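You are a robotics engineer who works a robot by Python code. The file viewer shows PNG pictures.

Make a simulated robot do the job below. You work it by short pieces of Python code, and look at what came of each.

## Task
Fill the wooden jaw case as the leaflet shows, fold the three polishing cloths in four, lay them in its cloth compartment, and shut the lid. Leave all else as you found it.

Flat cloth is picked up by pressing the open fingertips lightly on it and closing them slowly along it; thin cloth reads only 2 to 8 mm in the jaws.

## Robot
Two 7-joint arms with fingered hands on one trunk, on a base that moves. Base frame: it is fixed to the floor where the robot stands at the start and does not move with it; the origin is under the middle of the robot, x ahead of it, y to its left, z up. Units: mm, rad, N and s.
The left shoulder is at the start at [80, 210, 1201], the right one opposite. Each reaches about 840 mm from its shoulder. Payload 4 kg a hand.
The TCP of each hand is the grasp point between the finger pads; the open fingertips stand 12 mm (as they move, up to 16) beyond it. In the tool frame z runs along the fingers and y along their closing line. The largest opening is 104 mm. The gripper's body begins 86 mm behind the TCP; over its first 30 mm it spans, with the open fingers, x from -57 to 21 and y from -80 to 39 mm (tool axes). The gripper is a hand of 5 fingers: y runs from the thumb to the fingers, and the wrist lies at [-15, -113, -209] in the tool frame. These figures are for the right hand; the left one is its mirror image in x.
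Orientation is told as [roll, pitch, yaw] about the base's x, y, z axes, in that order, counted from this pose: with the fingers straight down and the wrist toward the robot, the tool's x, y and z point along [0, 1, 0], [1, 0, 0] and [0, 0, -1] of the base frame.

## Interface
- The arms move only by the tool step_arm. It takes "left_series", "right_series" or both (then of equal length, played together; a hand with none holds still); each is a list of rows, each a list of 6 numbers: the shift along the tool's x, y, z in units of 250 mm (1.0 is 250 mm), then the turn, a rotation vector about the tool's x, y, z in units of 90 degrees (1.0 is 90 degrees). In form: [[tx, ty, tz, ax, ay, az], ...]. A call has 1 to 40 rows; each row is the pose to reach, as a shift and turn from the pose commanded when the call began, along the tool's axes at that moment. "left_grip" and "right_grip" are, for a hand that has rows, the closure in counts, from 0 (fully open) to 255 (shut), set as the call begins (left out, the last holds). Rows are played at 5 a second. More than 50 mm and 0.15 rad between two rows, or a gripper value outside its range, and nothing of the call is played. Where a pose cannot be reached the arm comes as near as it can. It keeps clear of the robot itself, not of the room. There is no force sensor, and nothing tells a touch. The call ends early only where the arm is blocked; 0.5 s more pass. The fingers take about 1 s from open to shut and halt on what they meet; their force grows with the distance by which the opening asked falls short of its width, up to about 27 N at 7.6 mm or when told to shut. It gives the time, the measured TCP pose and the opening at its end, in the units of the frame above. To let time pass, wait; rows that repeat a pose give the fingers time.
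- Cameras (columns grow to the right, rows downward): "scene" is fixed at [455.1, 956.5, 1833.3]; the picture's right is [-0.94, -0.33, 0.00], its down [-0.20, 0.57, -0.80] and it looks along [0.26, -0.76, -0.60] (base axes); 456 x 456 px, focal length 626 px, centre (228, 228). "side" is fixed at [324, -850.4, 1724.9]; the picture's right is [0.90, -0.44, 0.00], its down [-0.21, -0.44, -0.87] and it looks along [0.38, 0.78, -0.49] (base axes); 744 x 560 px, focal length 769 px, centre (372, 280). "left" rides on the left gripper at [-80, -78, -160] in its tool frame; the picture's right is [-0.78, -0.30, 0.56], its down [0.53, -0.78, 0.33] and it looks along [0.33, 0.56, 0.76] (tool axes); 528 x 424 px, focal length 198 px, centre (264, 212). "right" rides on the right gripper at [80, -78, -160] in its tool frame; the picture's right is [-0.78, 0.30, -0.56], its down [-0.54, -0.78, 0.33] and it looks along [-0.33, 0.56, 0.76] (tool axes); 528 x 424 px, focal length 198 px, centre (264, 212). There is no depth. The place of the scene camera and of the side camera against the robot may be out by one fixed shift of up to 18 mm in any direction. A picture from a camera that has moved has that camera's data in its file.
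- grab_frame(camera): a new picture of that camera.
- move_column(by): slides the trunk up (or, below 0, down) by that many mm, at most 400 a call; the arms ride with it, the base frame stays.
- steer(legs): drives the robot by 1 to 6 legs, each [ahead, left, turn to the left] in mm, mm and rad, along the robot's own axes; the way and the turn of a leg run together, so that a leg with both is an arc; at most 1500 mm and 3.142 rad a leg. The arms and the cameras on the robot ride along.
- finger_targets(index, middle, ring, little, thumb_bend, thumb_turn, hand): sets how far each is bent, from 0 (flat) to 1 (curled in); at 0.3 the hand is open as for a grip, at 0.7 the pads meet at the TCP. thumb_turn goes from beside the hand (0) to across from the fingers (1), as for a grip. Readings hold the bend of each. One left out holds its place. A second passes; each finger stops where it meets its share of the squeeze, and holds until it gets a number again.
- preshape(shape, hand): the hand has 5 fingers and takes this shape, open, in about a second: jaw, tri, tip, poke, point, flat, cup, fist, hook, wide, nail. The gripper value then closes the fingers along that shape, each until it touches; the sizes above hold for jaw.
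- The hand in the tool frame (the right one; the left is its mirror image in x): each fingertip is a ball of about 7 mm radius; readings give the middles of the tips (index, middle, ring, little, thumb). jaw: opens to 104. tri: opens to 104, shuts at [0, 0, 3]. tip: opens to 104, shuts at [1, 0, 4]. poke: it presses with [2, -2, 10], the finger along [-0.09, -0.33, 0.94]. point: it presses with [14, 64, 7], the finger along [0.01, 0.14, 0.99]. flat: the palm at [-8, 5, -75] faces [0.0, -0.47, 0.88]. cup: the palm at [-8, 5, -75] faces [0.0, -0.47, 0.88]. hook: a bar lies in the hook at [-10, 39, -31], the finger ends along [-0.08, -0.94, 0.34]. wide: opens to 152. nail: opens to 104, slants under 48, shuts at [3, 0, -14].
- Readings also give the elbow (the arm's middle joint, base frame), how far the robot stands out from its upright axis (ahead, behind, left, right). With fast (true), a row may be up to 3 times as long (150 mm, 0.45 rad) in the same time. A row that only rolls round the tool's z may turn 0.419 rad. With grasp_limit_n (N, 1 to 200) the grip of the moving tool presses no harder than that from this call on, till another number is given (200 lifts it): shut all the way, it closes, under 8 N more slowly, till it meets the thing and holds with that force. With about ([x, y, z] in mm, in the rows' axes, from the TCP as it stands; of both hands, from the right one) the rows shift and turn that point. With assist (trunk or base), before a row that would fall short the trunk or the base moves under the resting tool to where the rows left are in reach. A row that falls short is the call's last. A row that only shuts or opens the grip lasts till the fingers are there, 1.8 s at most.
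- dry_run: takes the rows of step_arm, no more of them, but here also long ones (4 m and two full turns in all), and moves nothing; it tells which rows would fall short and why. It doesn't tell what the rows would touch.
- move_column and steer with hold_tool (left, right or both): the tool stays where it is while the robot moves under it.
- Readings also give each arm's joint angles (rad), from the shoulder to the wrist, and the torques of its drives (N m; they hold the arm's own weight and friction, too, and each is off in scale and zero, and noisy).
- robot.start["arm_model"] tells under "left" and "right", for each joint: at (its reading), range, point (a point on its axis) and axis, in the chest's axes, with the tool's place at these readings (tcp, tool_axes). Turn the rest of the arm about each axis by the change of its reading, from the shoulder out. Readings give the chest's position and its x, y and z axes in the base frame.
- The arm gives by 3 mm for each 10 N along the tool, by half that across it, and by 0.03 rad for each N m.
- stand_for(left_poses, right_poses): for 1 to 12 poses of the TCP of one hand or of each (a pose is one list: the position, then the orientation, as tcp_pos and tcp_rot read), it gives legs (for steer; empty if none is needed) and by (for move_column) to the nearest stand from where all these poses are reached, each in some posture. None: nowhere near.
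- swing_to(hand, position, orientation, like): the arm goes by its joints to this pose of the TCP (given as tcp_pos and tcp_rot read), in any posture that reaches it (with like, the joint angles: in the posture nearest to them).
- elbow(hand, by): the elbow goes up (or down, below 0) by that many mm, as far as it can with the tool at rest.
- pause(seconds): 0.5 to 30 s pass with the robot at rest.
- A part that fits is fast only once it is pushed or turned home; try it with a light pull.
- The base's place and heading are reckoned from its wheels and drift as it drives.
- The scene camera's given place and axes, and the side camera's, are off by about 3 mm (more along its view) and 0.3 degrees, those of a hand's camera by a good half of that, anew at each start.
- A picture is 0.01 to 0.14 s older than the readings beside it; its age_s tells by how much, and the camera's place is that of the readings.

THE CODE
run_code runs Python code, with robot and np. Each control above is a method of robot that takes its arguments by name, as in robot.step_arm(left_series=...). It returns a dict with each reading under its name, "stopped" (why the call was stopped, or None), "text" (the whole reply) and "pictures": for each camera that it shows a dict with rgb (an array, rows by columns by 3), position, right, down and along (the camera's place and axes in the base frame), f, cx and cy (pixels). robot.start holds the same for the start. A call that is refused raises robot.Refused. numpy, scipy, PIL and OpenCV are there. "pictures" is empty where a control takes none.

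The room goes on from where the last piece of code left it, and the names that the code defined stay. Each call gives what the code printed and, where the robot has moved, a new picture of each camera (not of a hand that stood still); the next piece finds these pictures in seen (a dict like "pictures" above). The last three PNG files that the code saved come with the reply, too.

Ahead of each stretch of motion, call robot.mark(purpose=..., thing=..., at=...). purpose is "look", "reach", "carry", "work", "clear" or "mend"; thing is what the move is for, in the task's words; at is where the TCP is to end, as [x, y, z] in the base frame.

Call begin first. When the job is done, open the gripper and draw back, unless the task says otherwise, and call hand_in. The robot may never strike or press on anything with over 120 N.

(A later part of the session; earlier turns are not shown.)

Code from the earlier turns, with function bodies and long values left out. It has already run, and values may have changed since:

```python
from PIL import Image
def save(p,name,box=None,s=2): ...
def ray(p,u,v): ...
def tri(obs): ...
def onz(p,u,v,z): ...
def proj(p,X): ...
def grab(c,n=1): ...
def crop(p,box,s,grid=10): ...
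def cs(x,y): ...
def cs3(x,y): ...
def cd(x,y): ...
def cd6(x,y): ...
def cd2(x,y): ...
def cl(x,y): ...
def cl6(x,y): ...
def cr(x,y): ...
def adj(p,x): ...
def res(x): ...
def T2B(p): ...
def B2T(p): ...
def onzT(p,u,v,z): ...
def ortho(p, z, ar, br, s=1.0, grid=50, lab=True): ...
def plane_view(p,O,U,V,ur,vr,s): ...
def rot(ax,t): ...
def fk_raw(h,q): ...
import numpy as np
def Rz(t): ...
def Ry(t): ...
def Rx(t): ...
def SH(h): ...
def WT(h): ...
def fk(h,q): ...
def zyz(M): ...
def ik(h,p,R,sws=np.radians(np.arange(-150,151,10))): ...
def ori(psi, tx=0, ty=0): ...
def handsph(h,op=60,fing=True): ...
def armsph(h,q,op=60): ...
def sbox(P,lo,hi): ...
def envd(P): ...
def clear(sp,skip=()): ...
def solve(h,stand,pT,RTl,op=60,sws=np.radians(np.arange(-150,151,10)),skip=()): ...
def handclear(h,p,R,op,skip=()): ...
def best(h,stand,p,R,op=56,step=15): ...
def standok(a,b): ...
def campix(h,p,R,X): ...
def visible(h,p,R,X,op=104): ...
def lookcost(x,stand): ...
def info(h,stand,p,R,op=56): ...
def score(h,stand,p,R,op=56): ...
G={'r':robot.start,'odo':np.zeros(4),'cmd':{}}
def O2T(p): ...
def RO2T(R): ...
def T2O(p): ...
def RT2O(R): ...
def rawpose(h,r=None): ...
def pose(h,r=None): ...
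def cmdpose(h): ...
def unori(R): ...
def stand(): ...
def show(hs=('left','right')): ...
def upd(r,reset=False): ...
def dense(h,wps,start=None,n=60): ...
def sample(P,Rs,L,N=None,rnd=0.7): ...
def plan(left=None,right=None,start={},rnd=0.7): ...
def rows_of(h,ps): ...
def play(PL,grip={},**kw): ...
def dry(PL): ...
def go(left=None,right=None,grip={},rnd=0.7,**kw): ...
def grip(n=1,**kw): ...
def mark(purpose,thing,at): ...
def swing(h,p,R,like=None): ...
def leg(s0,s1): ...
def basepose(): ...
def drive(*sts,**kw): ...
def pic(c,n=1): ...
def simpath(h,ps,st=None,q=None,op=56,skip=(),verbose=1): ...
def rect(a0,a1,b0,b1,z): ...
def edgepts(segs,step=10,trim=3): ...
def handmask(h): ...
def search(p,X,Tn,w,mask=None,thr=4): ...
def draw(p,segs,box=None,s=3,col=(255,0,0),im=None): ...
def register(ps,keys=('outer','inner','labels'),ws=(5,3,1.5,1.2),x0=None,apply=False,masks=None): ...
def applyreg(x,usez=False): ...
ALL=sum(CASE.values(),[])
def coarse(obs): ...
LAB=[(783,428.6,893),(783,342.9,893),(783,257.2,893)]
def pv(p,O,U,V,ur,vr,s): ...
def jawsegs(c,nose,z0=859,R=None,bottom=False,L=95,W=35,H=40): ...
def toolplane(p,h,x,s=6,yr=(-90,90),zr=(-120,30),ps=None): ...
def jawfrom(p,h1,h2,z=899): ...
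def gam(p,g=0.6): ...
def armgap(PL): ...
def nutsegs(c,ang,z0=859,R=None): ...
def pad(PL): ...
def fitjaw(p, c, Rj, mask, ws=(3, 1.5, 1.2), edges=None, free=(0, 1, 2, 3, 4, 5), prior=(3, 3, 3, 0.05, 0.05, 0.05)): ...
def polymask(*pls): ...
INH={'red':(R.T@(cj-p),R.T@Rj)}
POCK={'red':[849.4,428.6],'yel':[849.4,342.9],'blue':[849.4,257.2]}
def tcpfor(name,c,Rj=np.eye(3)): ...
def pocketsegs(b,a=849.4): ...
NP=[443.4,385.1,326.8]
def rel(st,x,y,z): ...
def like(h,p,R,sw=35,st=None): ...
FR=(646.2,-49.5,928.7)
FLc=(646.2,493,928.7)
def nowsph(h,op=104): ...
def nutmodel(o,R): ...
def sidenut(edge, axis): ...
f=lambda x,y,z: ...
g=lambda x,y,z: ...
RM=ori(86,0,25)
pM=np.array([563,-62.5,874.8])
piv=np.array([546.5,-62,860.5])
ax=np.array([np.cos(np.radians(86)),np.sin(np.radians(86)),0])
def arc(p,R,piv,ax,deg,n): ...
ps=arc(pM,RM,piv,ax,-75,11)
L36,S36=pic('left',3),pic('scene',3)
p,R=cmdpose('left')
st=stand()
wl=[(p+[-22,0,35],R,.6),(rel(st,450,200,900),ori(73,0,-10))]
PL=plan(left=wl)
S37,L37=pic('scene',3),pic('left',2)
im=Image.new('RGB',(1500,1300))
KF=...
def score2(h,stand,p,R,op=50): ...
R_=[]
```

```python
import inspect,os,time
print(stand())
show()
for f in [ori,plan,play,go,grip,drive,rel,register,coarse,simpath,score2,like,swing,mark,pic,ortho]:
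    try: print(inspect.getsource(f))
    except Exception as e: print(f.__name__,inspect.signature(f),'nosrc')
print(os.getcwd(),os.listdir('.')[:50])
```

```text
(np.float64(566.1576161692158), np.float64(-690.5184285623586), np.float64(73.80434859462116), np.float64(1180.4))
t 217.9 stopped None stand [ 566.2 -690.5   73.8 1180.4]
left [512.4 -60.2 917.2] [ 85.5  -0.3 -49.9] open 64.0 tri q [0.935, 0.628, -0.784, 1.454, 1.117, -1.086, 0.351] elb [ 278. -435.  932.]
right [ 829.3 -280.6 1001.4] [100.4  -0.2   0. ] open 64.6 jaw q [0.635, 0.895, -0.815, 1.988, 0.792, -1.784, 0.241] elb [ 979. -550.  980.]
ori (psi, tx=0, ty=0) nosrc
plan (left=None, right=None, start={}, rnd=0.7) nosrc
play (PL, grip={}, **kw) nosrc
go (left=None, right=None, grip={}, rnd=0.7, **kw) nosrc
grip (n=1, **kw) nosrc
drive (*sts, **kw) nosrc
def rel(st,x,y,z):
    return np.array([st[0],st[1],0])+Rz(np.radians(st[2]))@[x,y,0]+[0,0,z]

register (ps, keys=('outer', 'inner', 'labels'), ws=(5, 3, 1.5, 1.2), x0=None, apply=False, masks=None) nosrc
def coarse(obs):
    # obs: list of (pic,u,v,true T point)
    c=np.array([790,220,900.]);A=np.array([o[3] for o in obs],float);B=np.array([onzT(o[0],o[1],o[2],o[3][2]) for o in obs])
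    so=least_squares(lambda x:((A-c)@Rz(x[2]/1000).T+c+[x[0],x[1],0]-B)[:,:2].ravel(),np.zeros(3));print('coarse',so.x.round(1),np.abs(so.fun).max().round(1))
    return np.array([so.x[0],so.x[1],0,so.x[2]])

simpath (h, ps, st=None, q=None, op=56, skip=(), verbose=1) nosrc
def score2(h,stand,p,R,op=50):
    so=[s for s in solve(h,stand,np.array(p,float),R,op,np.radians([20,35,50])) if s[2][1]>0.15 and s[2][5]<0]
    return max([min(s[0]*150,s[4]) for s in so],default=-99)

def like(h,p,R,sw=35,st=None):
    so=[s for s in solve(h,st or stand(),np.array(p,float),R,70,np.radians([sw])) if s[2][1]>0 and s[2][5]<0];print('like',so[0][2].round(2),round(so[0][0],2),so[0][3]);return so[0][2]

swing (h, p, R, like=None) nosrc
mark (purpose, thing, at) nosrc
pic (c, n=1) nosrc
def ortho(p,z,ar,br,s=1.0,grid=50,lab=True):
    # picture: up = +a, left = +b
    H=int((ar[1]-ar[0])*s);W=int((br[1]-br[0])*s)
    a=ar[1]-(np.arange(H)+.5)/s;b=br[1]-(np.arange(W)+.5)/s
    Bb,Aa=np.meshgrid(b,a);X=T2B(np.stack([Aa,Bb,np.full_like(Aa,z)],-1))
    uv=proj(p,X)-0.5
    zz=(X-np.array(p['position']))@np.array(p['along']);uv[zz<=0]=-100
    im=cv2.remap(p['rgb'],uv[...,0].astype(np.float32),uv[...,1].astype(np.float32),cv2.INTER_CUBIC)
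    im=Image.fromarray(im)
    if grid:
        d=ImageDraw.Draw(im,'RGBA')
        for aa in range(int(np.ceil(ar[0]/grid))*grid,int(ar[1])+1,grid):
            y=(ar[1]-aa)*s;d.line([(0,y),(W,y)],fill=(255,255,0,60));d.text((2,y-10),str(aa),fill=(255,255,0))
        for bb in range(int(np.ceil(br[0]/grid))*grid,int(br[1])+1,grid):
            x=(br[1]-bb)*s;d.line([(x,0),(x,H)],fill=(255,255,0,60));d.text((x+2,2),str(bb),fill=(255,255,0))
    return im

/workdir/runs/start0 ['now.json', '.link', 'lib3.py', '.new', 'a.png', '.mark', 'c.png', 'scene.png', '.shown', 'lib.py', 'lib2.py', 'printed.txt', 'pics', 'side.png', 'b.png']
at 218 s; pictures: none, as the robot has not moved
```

```python
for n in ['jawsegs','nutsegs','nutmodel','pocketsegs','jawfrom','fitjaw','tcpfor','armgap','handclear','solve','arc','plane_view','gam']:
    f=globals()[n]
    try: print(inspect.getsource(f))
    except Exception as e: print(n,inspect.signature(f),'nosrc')
print(INH.keys(),LAB,FR,FLc,POCK,NP)
print(G['r']['text'])
ps=pic('scene');Image.fromarray(ps['rgb']).resize((912,912)).save('a.png')
pl=pic('left');Image.fromarray(pl['rgb']).resize((1056,848)).save('b.png')
Image.fromarray(pic('side')['rgb']).save('c.png')
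```

```text
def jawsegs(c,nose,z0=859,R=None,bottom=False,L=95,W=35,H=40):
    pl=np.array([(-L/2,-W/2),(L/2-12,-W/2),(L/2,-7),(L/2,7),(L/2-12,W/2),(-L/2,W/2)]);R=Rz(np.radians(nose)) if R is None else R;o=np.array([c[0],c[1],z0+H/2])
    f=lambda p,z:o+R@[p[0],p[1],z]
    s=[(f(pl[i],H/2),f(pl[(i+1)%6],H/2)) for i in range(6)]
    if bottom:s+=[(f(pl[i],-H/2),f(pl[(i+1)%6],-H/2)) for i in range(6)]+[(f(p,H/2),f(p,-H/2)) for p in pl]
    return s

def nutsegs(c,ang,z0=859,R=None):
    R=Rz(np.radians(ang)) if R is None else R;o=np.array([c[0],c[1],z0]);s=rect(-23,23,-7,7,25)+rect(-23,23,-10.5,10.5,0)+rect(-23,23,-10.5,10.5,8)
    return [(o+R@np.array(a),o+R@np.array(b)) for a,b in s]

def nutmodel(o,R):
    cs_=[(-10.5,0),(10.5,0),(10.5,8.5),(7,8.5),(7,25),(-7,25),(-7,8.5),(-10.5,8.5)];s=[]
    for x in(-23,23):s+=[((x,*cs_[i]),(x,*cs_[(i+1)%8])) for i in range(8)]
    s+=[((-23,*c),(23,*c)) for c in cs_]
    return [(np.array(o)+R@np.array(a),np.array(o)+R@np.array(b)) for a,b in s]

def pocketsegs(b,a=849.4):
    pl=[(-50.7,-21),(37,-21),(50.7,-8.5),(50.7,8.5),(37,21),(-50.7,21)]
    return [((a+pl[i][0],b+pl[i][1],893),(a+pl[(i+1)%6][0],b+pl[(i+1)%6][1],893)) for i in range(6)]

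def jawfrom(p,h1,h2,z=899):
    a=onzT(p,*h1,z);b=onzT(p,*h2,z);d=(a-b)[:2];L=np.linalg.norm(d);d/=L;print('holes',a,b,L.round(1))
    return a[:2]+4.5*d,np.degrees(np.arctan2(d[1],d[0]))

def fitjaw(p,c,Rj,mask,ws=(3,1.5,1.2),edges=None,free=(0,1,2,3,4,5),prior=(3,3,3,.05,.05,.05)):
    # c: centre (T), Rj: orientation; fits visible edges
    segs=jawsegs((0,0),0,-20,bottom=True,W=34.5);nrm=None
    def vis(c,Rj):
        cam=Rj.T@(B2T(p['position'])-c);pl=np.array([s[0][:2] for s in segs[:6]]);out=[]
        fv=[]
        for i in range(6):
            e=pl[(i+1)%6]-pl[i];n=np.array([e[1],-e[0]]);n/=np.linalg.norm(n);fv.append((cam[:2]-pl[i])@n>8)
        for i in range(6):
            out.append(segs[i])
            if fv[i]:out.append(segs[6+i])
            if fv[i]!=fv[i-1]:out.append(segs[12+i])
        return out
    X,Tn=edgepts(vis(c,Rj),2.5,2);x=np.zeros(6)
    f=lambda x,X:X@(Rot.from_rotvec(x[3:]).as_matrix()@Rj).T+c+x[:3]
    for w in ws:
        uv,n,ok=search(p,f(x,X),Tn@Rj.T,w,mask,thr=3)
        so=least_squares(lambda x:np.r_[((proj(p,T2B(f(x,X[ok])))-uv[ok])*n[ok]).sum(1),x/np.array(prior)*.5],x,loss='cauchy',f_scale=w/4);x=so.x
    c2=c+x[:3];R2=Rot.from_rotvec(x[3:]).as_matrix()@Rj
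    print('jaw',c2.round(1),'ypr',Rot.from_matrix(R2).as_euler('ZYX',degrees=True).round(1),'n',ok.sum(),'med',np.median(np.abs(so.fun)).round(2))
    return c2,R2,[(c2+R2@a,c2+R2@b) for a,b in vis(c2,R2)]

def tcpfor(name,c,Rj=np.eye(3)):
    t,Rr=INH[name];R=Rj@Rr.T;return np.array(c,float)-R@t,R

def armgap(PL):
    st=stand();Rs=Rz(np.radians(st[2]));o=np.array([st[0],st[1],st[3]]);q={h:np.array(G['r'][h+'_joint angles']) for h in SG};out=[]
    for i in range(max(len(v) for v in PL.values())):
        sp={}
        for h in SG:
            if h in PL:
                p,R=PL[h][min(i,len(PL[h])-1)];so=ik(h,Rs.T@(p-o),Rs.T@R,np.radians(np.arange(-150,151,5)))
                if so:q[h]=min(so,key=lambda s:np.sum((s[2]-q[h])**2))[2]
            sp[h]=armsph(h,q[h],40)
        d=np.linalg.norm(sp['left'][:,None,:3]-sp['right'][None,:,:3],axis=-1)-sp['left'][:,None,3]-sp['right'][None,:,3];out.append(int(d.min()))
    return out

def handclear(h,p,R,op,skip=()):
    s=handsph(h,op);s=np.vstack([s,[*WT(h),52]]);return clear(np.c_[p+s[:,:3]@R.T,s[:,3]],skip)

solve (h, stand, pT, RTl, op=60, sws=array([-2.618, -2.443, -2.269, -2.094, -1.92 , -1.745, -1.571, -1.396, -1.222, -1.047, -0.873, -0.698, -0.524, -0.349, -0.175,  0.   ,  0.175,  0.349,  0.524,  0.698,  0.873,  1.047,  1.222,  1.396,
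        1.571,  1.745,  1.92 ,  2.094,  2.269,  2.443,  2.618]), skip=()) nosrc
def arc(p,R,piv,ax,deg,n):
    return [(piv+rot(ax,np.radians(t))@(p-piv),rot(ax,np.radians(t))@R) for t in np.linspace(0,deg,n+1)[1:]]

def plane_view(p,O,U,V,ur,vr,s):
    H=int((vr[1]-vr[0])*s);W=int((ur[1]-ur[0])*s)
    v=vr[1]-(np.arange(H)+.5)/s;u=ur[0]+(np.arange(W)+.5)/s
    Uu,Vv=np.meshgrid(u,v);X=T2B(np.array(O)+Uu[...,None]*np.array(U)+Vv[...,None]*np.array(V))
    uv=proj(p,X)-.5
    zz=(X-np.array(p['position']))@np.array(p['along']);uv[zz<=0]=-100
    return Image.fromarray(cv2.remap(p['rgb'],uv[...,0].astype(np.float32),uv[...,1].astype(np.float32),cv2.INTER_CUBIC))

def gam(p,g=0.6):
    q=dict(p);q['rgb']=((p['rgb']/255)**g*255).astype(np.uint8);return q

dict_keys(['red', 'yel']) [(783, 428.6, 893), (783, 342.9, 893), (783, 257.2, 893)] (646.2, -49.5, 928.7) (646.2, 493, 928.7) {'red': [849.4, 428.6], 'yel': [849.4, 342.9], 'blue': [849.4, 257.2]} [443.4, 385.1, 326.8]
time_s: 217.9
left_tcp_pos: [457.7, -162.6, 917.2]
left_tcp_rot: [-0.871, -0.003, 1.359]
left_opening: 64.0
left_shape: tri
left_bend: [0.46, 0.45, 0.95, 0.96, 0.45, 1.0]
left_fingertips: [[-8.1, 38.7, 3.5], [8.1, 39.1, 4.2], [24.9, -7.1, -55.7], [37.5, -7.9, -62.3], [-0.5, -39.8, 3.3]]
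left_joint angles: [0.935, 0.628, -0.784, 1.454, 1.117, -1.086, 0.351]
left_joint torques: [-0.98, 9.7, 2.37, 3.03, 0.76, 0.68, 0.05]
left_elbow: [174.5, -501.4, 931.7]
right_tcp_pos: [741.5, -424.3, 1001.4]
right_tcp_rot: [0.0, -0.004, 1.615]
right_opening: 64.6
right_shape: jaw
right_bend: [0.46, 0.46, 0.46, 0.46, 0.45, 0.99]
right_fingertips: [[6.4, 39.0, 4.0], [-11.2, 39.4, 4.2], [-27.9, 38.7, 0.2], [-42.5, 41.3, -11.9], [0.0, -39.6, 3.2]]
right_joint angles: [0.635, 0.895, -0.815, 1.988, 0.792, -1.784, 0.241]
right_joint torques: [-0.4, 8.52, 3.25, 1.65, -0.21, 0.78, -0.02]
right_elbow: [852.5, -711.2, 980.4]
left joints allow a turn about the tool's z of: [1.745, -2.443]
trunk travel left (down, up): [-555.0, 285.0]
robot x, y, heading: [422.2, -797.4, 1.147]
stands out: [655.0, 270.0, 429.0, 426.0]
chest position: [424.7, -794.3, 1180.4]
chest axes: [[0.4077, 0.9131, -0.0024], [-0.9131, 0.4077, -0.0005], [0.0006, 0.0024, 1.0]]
at 218 s; pictures: a.png, b.png, c.png
```

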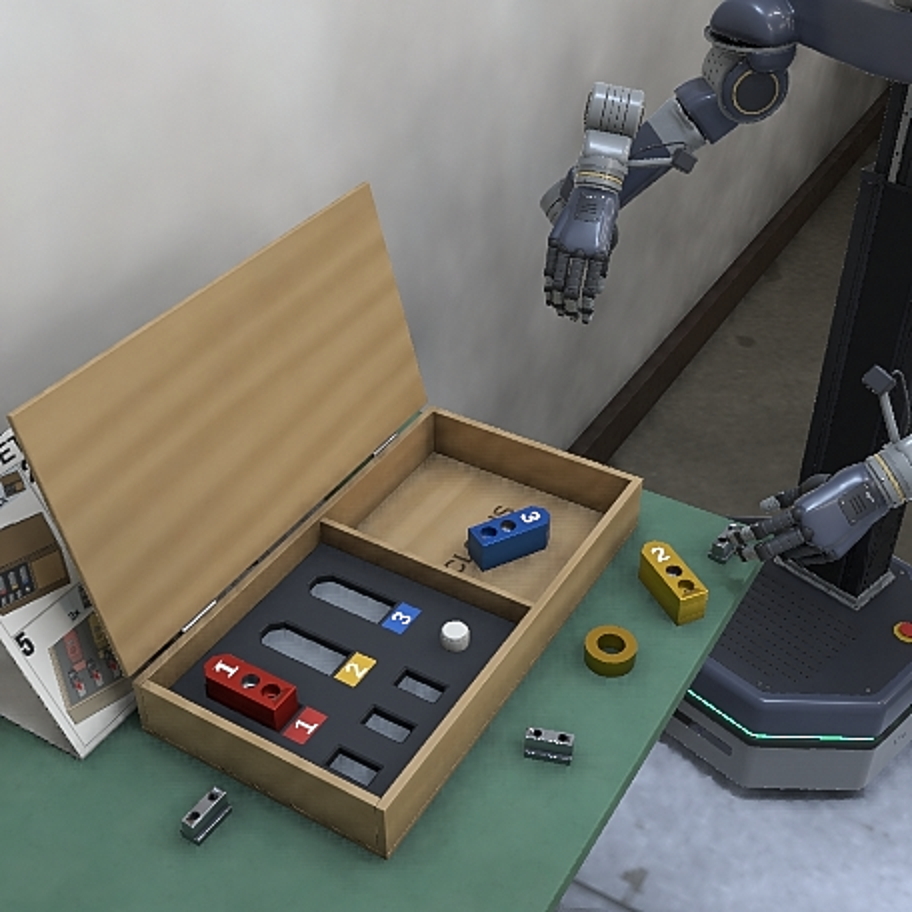

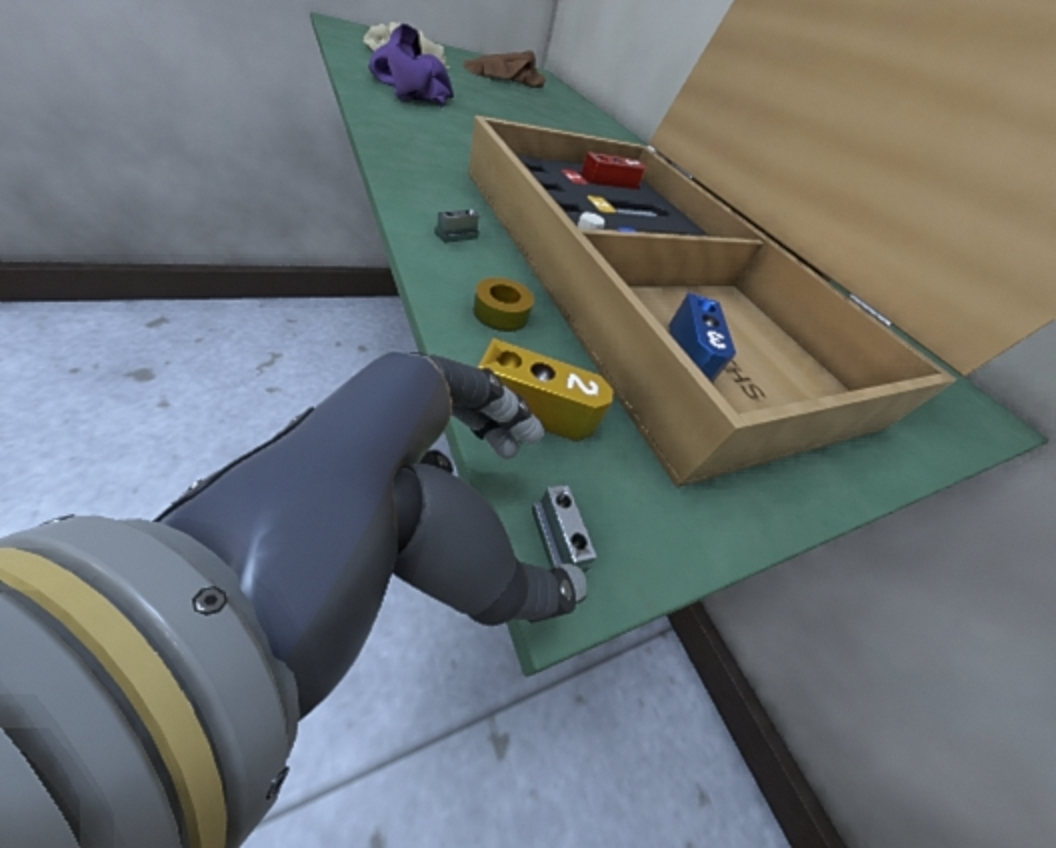

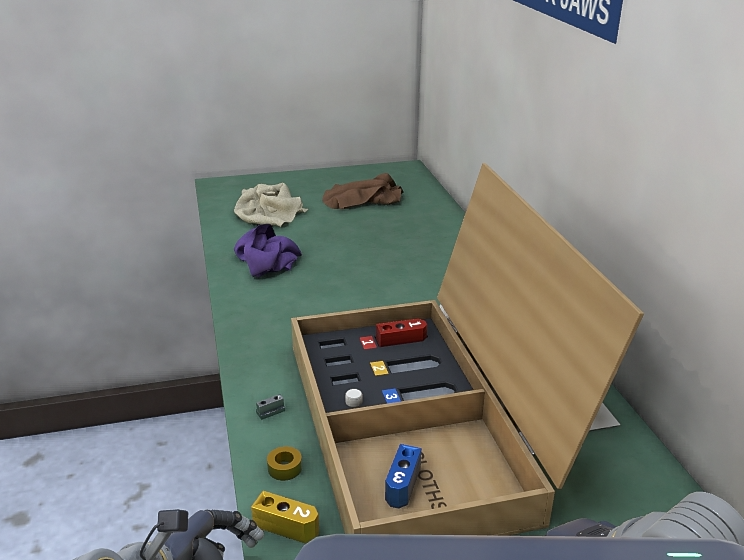

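```python
st=stand();pL=rel(st,450,200,985)
PL=plan(left=[(np.array([500,-90,945.]),ori(83,0,-40)),(pL,ori(60,0,0))])
simpath('left',PL['left'],op=64)
F=(265,430,-15,1220)
for nm,h,p,R in [('yel','right',(567,44,889),ori(56)),('yelP','right',(849.4,342.9,911),ori(90)),('blue','right',(751,76,899),ori(-32)),('blueP','right',(849.4,257.2,911),ori(90)),('C','right',(543,-63,878),ori(-5)),('CP','right',(716,326.8,900),ori(90)),('A','left',(578,309,878),ori(-70.5)),('AP','left',(716,385,900),ori(-90)),('B','left',(810,547,878),ori(-2)),('BP','left',(716,443,900),ori(-90)),('ring','right',(582,163,875),ori(45)),('ringP','right',(716,258,909),ori(45))]:
    print(nm,[round(score2(h,(F[0]+da,F[1]+db,F[2],F[3]),p,R)) for da,db in((0,0),(20,0),(0,-30),(20,-30),(-20,0),(0,30))])
```

```text
left rows 9 clear (46.7, 'table', 3, 0) margin (0.35, 6, 8) end sw 48 [ 1.    0.99 -1.1   2.09  0.86 -1.65  0.45]
yel [58, 45, 56, 43, 71, 62]
yelP [44, 78, 39, 75, -99, 45]
blue [88, 85, 81, 78, 91, 95]
blueP [37, 74, 43, 78, -99, 27]
C [37, 20, 17, -99, 53, 52]
CP [87, 87, 92, 92, 87, 81]
A [79, 64, 69, 56, 86, 91]
AP [107, 107, 102, 103, 106, 111]
B [100, 97, 96, 87, 104, 95]
BP [97, 98, 92, 92, 97, 102]
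ring [56, 39, 63, 46, 74, 54]
ringP [117, 116, 119, 117, 119, 115]
at 218 s; pictures: none, as the robot has not moved
```

```python
mark('clear','T-nut',pL)
play(PL);show(['left'])
F=(272,435,-15,1220)
mark('reach','yellow jaw',(680,176,1040))
upd(robot.move_column(by=40),True)
drive((220,-440,40),(150,0,5),F[:3])
```

```text
left joints allow a turn about the tool's z of: [3.491, -2.269]
t 220.1 stopped None stand [ 566.4 -690.7   73.8 1180.6]
left [ 499.  -200.7  988. ] [59.7 -0.1  0.2] open 64.0 tri q [0.965, 0.949, -1.03, 2.089, 0.84, -1.7, 0.405] elb [ 220. -385.  998.]
[[ 24.35 433.16  -0.59]
 [105.34 440.11  -0.61]
 [ 84.05 446.24  -0.35]]
base [335.1 429.5 -19.5]
t 229.1 stopped None stand [ 340.8  427.3  -19.4 1218.5]
left [ 834.5  468.  1028. ] [-33.5  -0.1   0.1] open 64.0 tri q [0.969, 0.956, -1.033, 2.089, 0.848, -1.696, 0.412] elb [ 666.  752. 1037.]
right [ 735.9  143.  1042.4] [ 7.2 -0.2 -0.1] open 64.6 jaw q [0.642, 0.904, -0.824, 1.988, 0.801, -1.778, 0.25] elb [ 458.    4. 1024.]
at 229 s; pictures: scene, right, left, side
```

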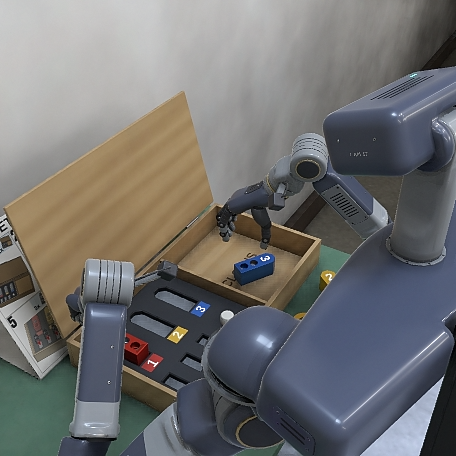

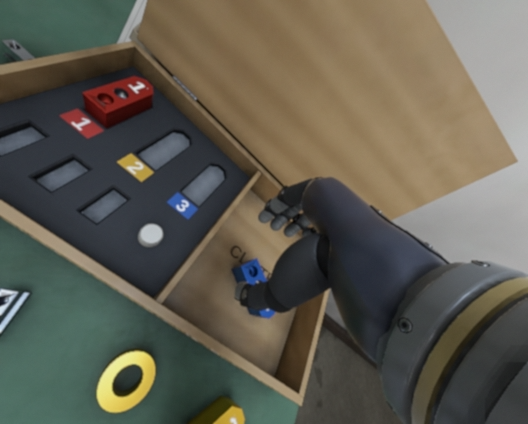

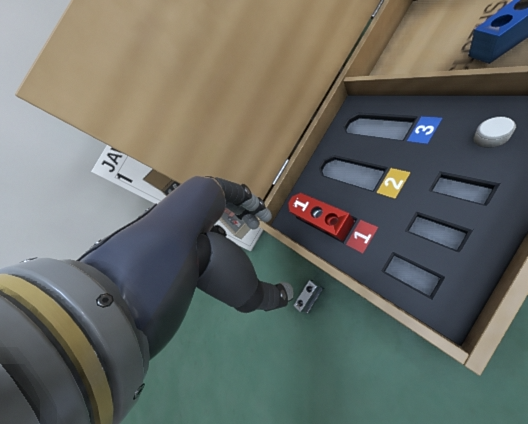

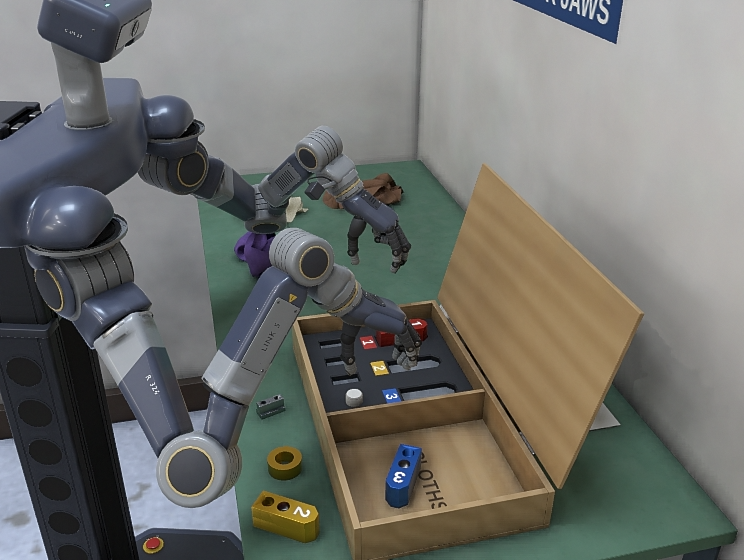

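```python
pl=pic('left',2);pr=pic('right',2)
x0=coarse([(pl,362,236,LAB[0]),(pl,394,182,LAB[1]),(pl,425,130,LAB[2]),(pl,479,375,FLc),(pr,82,123,LAB[0]),(pr,135,167,LAB[1]),(pr,182,206,LAB[2]),(pr,302,405,FR)])
xl=register([pl],x0=x0,masks=[handmask('left')]);xr=register([pr],x0=x0,masks=[handmask('right')])
x=register([pl,pr],x0=x0,masks=[handmask('left'),handmask('right')],apply=True)
show()
pl=pic('left',2);pr=pic('right',2)
draw(pl,ALL+nutsegs((810.5,547.5),88)+jawsegs((751,76),238,869),s=2).save('a.png');draw(pr,ALL+jawsegs((751,76),238,869)+jawsegs((567,44),-34)+nutsegs((578.5,309.5),19.5),s=2).save('b.png')
```

```text
coarse [  9.  -27.9 -40.8] 2.6
case seen shifted by [  9.39 -27.74   2.7  -38.59] n 149 med 0.14
case seen shifted by [  8.34 -27.13   1.49 -43.95] n 216 med 0.09
case seen shifted by [  8.33 -27.58   1.88 -43.24] n 364 med 0.2
odo [35.805 32.994  0.    -0.025]
t 229.1 stopped None stand [ 322.7  434.8  -17.  1218.5]
left [ 814.3  496.9 1028. ] [-31.   -0.1   0.1] open 64.0 tri q [0.969, 0.956, -1.033, 2.089, 0.848, -1.696, 0.412] elb [ 634.  773. 1037.]
right [ 729.8  167.9 1042.4] [ 9.7 -0.2 -0.1] open 64.6 jaw q [0.642, 0.904, -0.824, 1.988, 0.801, -1.778, 0.25] elb [ 458.   17. 1024.]
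at 229 s; pictures: a.png, b.png
```

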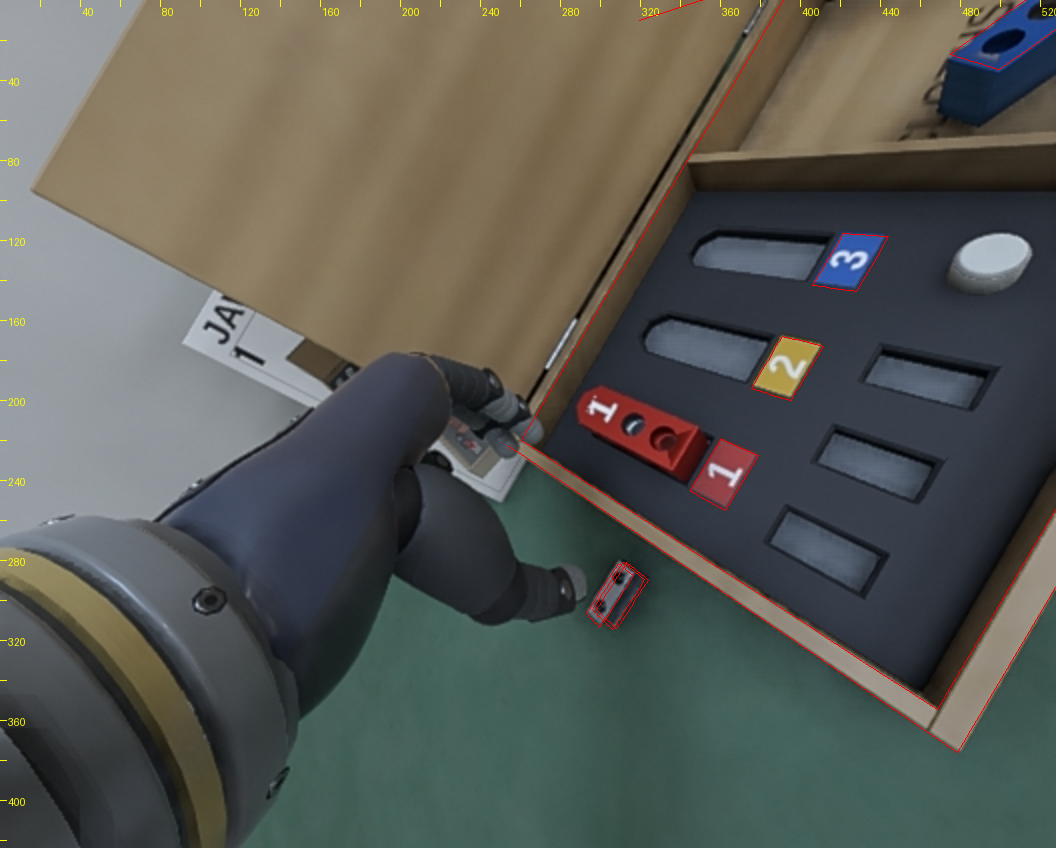

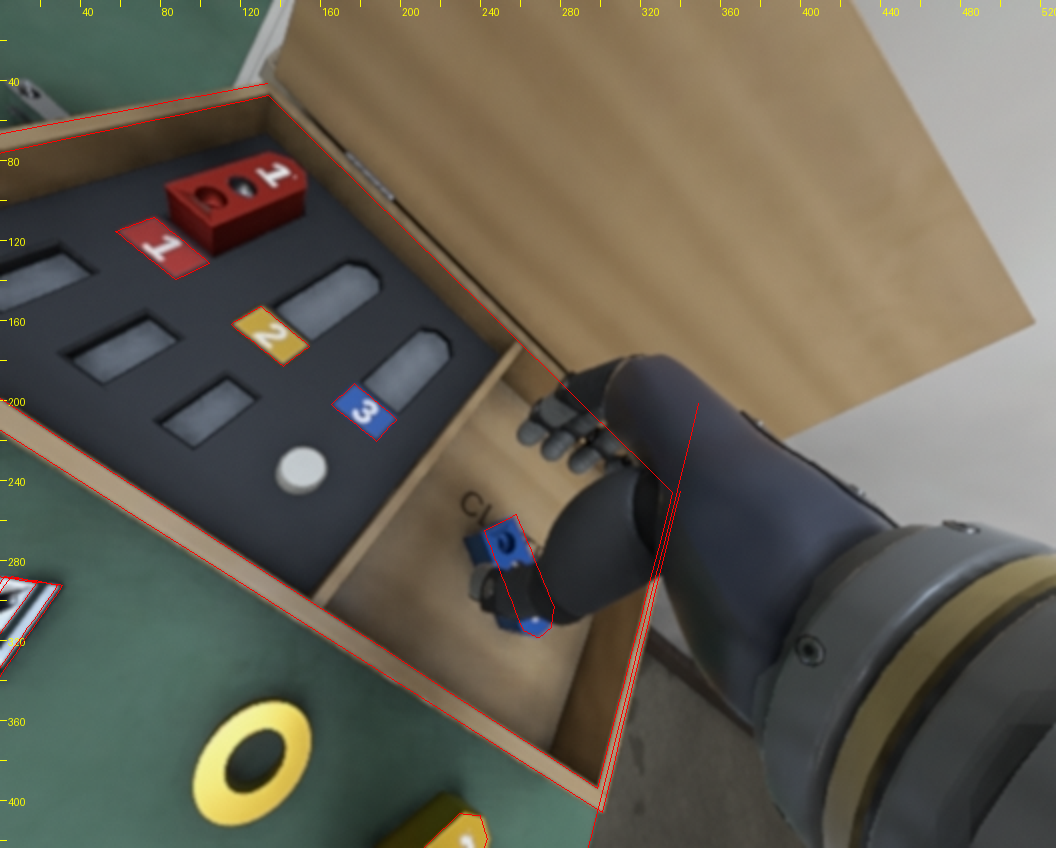

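```python
st=stand()
jobs=[('yel','right',(567,44,889),ori(56)),('yelH','right',(567,44,985),ori(56)),('yelP','right',(849.4,342.9,911),ori(90)),('yelPH','right',(849.4,342.9,985),ori(90)),('blue','right',(751,76,899),ori(-32)),('blueP','right',(849.4,257.2,911),ori(90)),('C','right',(543,-63,878),ori(-5)),('CH','right',(543,-63,970),ori(-5)),('CP','right',(716,326.8,900),ori(90)),('A','left',(578,309,878),ori(-70.5)),('AH','left',(578,309,965),ori(-70.5)),('AP','left',(716,385,900),ori(-90)),('B','left',(810,547,878),ori(-2)),('BP','left',(716,443,900),ori(-90)),('ring','right',(582,163,875),ori(45)),('ring70','right',(582,163,875),ori(70)),('ring20','right',(582,163,875),ori(20)),('ringP','right',(716,258,909),ori(45))]
for nm,h,p,R in jobs:
    print(nm,[round(score2(h,(st[0]+da,st[1]+db,st[2],st[3]+dz),p,R)) for da,db,dz in((0,0,0),(0,0,40),(0,0,80),(0,0,-40),(-40,0,0),(-40,15,0))])
```

```text
yel [31, 33, 26, 39, 58, 59]
yelH [39, 42, 34, 32, 45, 43]
yelP [86, 95, 92, 77, 64, 64]
yelPH [70, 79, 88, 62, 71, 69]
blue [82, 99, 115, 66, 87, 90]
blueP [72, 81, 87, 64, 57, 54]
C [4, -99, -99, 26, 37, 45]
CH [27, 32, 10, 28, 39, 41]
CP [86, 96, 106, 76, 86, 83]
A [29, 29, 29, 29, 68, 72]
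AH [29, 29, 29, 29, 55, 62]
AP [98, 107, 119, 91, 107, 109]
B [71, 61, 53, 66, 90, 93]
BP [89, 89, 82, 82, 98, 100]
ring [18, 6, -1, 32, 53, 51]
ring70 [54, 45, 39, 64, 79, 75]
ring20 [-99, -99, -99, 10, 33, 29]
ringP [106, 115, 126, 99, 116, 115]
at 229 s; pictures: none, as the robot has not moved
```

```python
PL=plan(right=[((590,60,1000),ori(50)),((567,44,940),ori(56),0.8)])
q=simpath('right',PL['right'],op=64);dry(PL)
P2=plan(right=[((567,44,889),ori(56),.5),((567,44,975),ori(56),.6),((700,170,990),ori(72)),((849.4,342.9,975),ori(90)),((849.4,342.9,911),ori(90),.4)],start={'right':PL['right'][-1]})
simpath('right',P2['right'],q=q,op=36,verbose=2);dry({'right':PL['right']+P2['right']})
print(armgap({'right':PL['right']+P2['right']}))
```

```text
right rows 9 clear (41.2, 'case', 3, 7) margin (0.11, 6, 5) end sw 39 [ 1.52  0.75 -1.13  1.85  1.43 -1.84 -1.1 ]
['every row is in reach']
0 [567.  44. 933.] [56.  0.  0.] 39 [ 1.53  0.74 -1.15  1.84  1.42 -1.83 -1.12] (45.6, 'case', 4)
1 [567.  44. 914.] [56.  0.  0.] 39 [ 1.57  0.7  -1.2   1.82  1.38 -1.8  -1.16] (36.4, 'case', 11)
2 [567.  44. 898.] [56.  0.  0.] 39 [ 1.59  0.68 -1.25  1.8   1.35 -1.78 -1.21] (24.3, 'case', 11)
3 [567.  44. 909.] [56.  0.  0.] 39 [ 1.57  0.7  -1.22  1.82  1.37 -1.8  -1.18] (32.2, 'case', 11)
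4 [567.  44. 934.] [56.  0.  0.] 42 [ 1.55  0.78 -1.19  1.84  1.46 -1.79 -1.11] (45.9, 'case', 4)
5 [567.  44. 960.] [56.  0.  0.] 45 [ 1.53  0.86 -1.17  1.86  1.54 -1.79 -1.04] (56.1, 'case', 3)
6 [580.  56. 975.] [58.  0.  0.] 45 [ 1.45  0.89 -1.13  1.87  1.57 -1.79 -0.98] (54.7, 'case', 3)
7 [609.  84. 980.] [61.  0.  0.] 45 [ 1.3   0.91 -1.11  1.85  1.55 -1.76 -0.92] (42.6, 'case', 3)
8 [640. 113. 983.] [65.  0.  0.] 48 [ 1.16  0.96 -1.13  1.81  1.56 -1.69 -0.88] (43.3, 'case', 3)
9 [670. 142. 987.] [68.  0.  0.] 51 [ 1.01  1.02 -1.14  1.75  1.58 -1.63 -0.86] (47.9, 'case', 6)
10 [700. 171. 989.] [72.  0.  0.] 54 [ 0.87  1.08 -1.16  1.66  1.59 -1.57 -0.85] (51.9, 'case', 0)
11 [728. 203. 987.] [75.  0.  0.] 54 [ 0.71  1.1  -1.14  1.57  1.58 -1.55 -0.86] (53.2, 'case', 6)
12 [756. 234. 984.] [79.  0.  0.] 54 [ 0.56  1.12 -1.11  1.46  1.56 -1.53 -0.89] (48.8, 'case', 6)
13 [783. 266. 982.] [82.  0.  0.] 54 [ 0.41  1.15 -1.09  1.32  1.55 -1.52 -0.94] (58.0, 'case', 6)
14 [811. 298. 979.] [85.  0.  0.] 54 [ 0.26  1.19 -1.06  1.16  1.55 -1.51 -1.01] (74.9, 'case', 3)
15 [837. 329. 976.] [89.  0.  0.] 54 [ 0.11  1.23 -1.03  0.97  1.55 -1.5  -1.1 ] (69.8, 'lid', 11)
16 [849. 343. 965.] [90.  0.  0.] 54 [ 0.03  1.24 -1.02  0.86  1.55 -1.48 -1.16] (55.7, 'lid', 11)
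17 [849. 343. 948.] [90.  0.  0.] 54 [ 0.03  1.22 -1.03  0.85  1.54 -1.46 -1.18] (44.3, 'case', 3)
18 [849. 343. 931.] [90.  0.  0.] 54 [ 0.03  1.19 -1.04  0.83  1.54 -1.43 -1.21] (27.5, 'case', 3)
19 [849. 343. 916.] [90.  0.  0.] 54 [ 0.02  1.17 -1.04  0.82  1.53 -1.41 -1.24] (12.4, 'case', 3)
20 [849. 343. 911.] [90.  0.  0.] 54 [ 0.02  1.16 -1.05  0.81  1.53 -1.41 -1.24] (7.0, 'case', 3)
right rows 21 clear (7.0, 'case', 3, 20) margin (0.17, 6, 0) end sw 54 [ 0.02  1.16 -1.05  0.81  1.53 -1.41 -1.24]
['every row is in reach']
[205, 243, 286, 320, 343, 367, 388, 400, 400, 400, 400, 400, 400, 400, 401, 386, 353, 320, 289, 260, 224, 185, 147, 112, 82, 74, 80, 84, 89, 90]
at 229 s; pictures: scene, side
```

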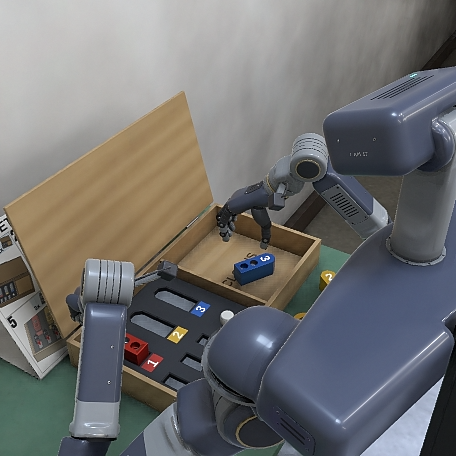

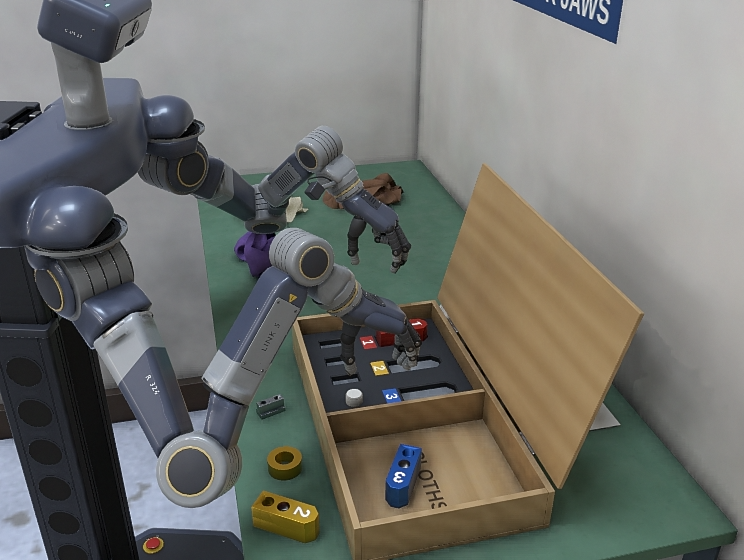

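```python
mark('reach','yellow jaw',(567,44,889))
upd(robot.preshape(shape='tri',hand='right'))
PL=plan(right=[((590,60,1000),ori(50)),((567,44,940),ori(56),0.8)])
play(PL,{'right':95});show(['right'])
pr=pic('right',3)
mR=handmask('right')
register([pr],masks=[mR],keys=('outer','inner','labels','table'))
draw(pr,ALL+jawsegs((567,44),-34,bottom=True),box=(120,140,380,400),s=4).save('a.png')
```

```text
right joints allow a turn about the tool's z of: [2.443, -2.618]
t 232.2 stopped None stand [ 321.   433.5  -17.  1219.1]
right [566.8  44.8 938.6] [56.1 -0.3  0. ] open 65.1 tri q [1.567, 0.822, -1.23, 1.843, 1.499, -1.754, -1.096] elb [ 254.   10. 1010.]
case seen shifted by [-2.04 -1.73  3.28 -7.26] n 290 med 0.33
at 232 s; pictures: scene, right, side, a.png
```

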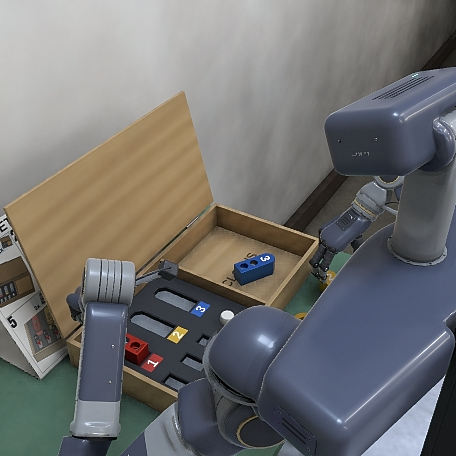

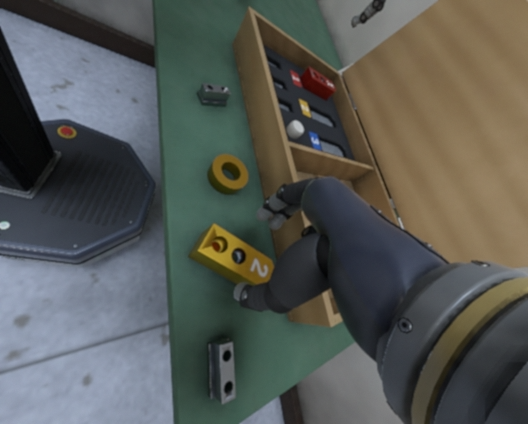

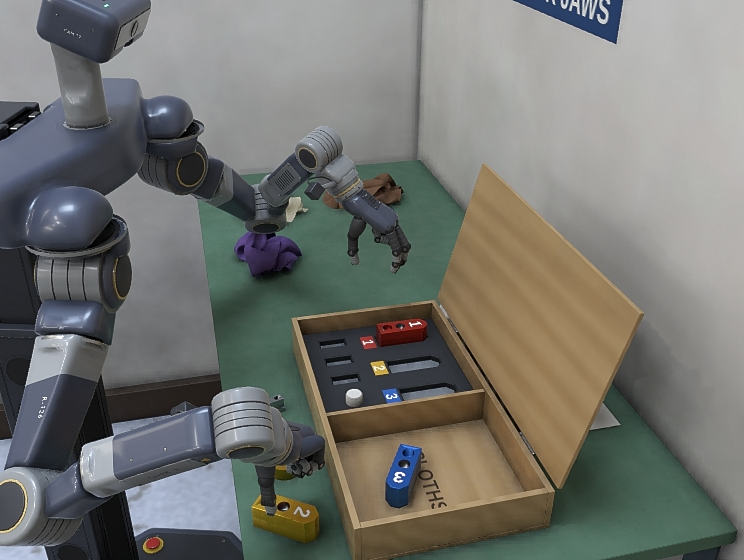

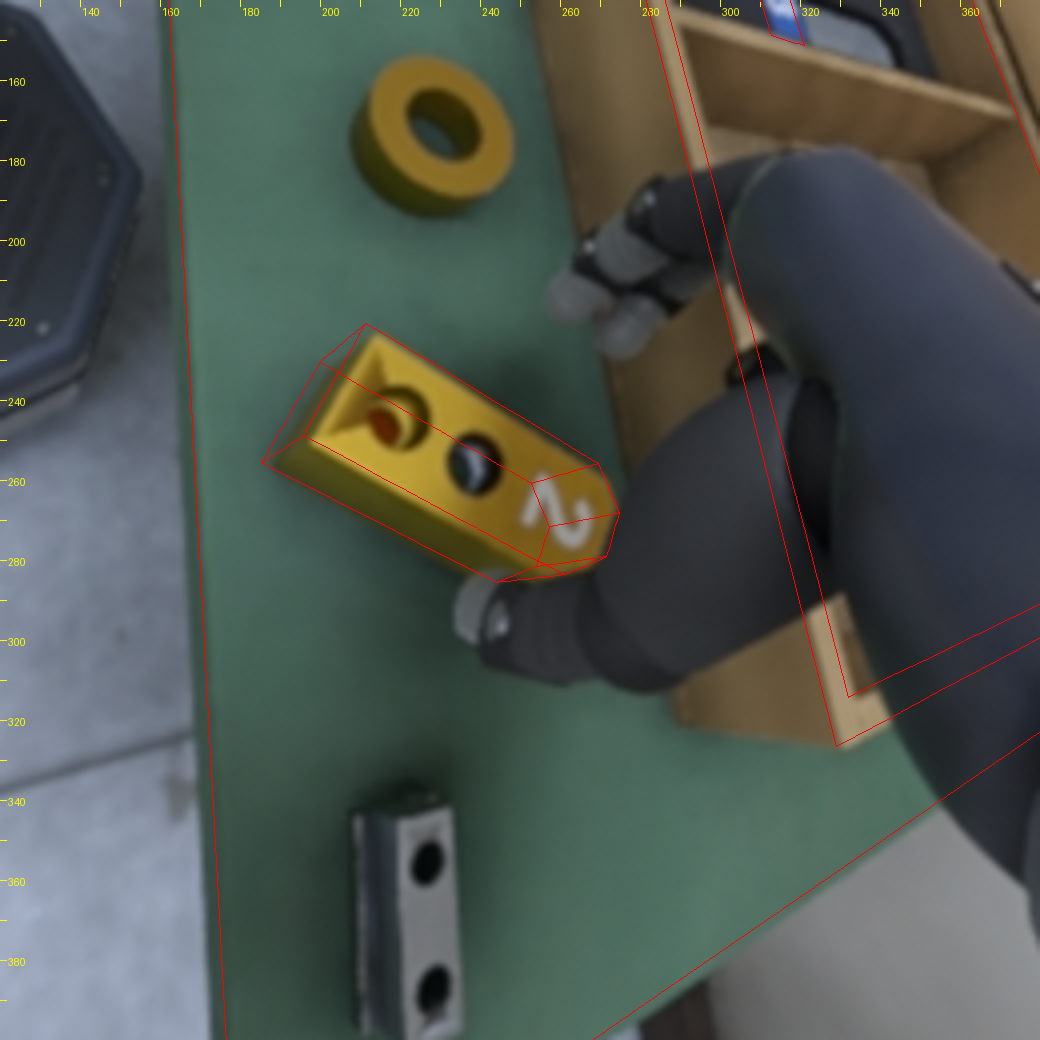

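```python
c,Rj,sg=fitjaw(pr,np.array([567.5,43,879.]),Rz(np.radians(-34)),mR,prior=(3,3,1,.01,.01,.05))
im=draw(pr,sg+nutmodel((543,-63,859),Rz(np.radians(85))),box=(160,200,320,420),s=5);im.save('a.png')
print(onzT(pr,226.5,355.5,884),onzT(pr,228.5,387,884))
print(G['r']['right_fingertips'])
```

```text
jaw [567.8  40.5 881.1] ypr [-35.5  -0.4   1.1] n 128 med 0.06
[542.2 -48.1 884. ] [540.5 -73.3 884. ]
[[8.3, 40.1, 4.1], [-8.9, 39.8, 3.4], [-25.2, -7.8, -54.9], [-36.5, -7.9, -61.0], [0.2, -39.8, 2.5]]
at 232 s; pictures: a.png
```

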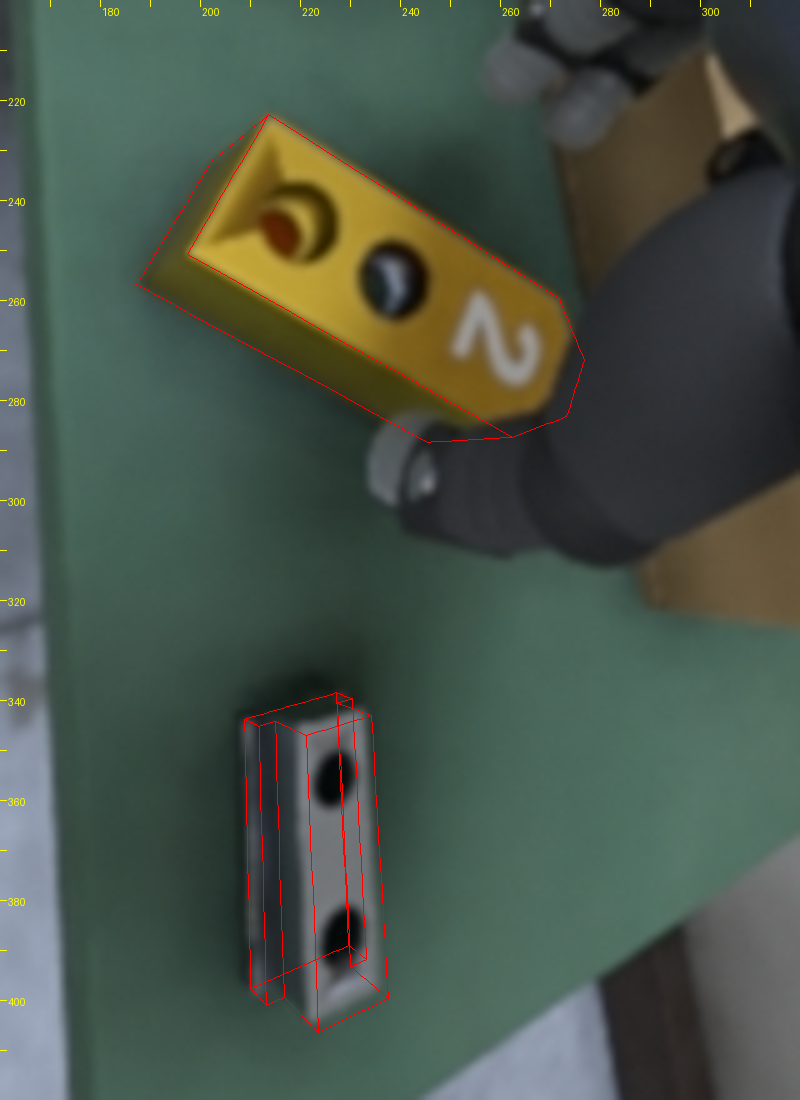

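```python
G['cmd'].pop('right',None)
go(right=[((567,41,915),ori(54.7),.6),((567,41,889.5),ori(54.7),.4)])
grip(right=255,n=6,grasp_limit_n=200)
print(G['r']['right_fingertips'],G['r']['right_bend'])
pr=pic('right',3)
c,Rj,sg=fitjaw(pr,np.array([567.5,41,880.]),Rz(np.radians(-35.3)),mR,prior=(3,3,1,.02,.02,.05))
im=draw(pr,sg,box=(160,180,340,330),s=5);im.save('a.png')
```

```text
right joints allow a turn about the tool's z of: [2.793, -2.618]
t 233.4 stopped None stand [ 321.   433.6  -17.  1219.1]
right [565.3  38.2 890.5] [54.8  0.3 -0.2] open 65.1 tri q [1.634, 0.723, -1.323, 1.791, 1.374, -1.702, -1.204] elb [248.  35. 994.]
right joints allow a turn about the tool's z of: [2.793, -2.618]
t 235.9 stopped None stand [ 321.1  433.4  -17.  1219.1]
right [565.4  38.3 890.6] [54.8  0.2 -0.2] open 27.9 tri q [1.635, 0.723, -1.323, 1.791, 1.374, -1.702, -1.204] elb [248.  35. 994.]
[[9.0, 24.0, 4.3], [-9.1, 23.4, 3.2], [-24.7, -7.2, -62.9], [-35.5, -7.4, -68.0], [0.1, -19.7, 1.8]] [0.58, 0.58, 1.0, 1.0, 0.59, 1.0]
jaw [567.9  39.4 879.9] ypr [-34.1  -0.4   0.6] n 113 med 0.07
at 236 s; pictures: scene, right, side, a.png
```

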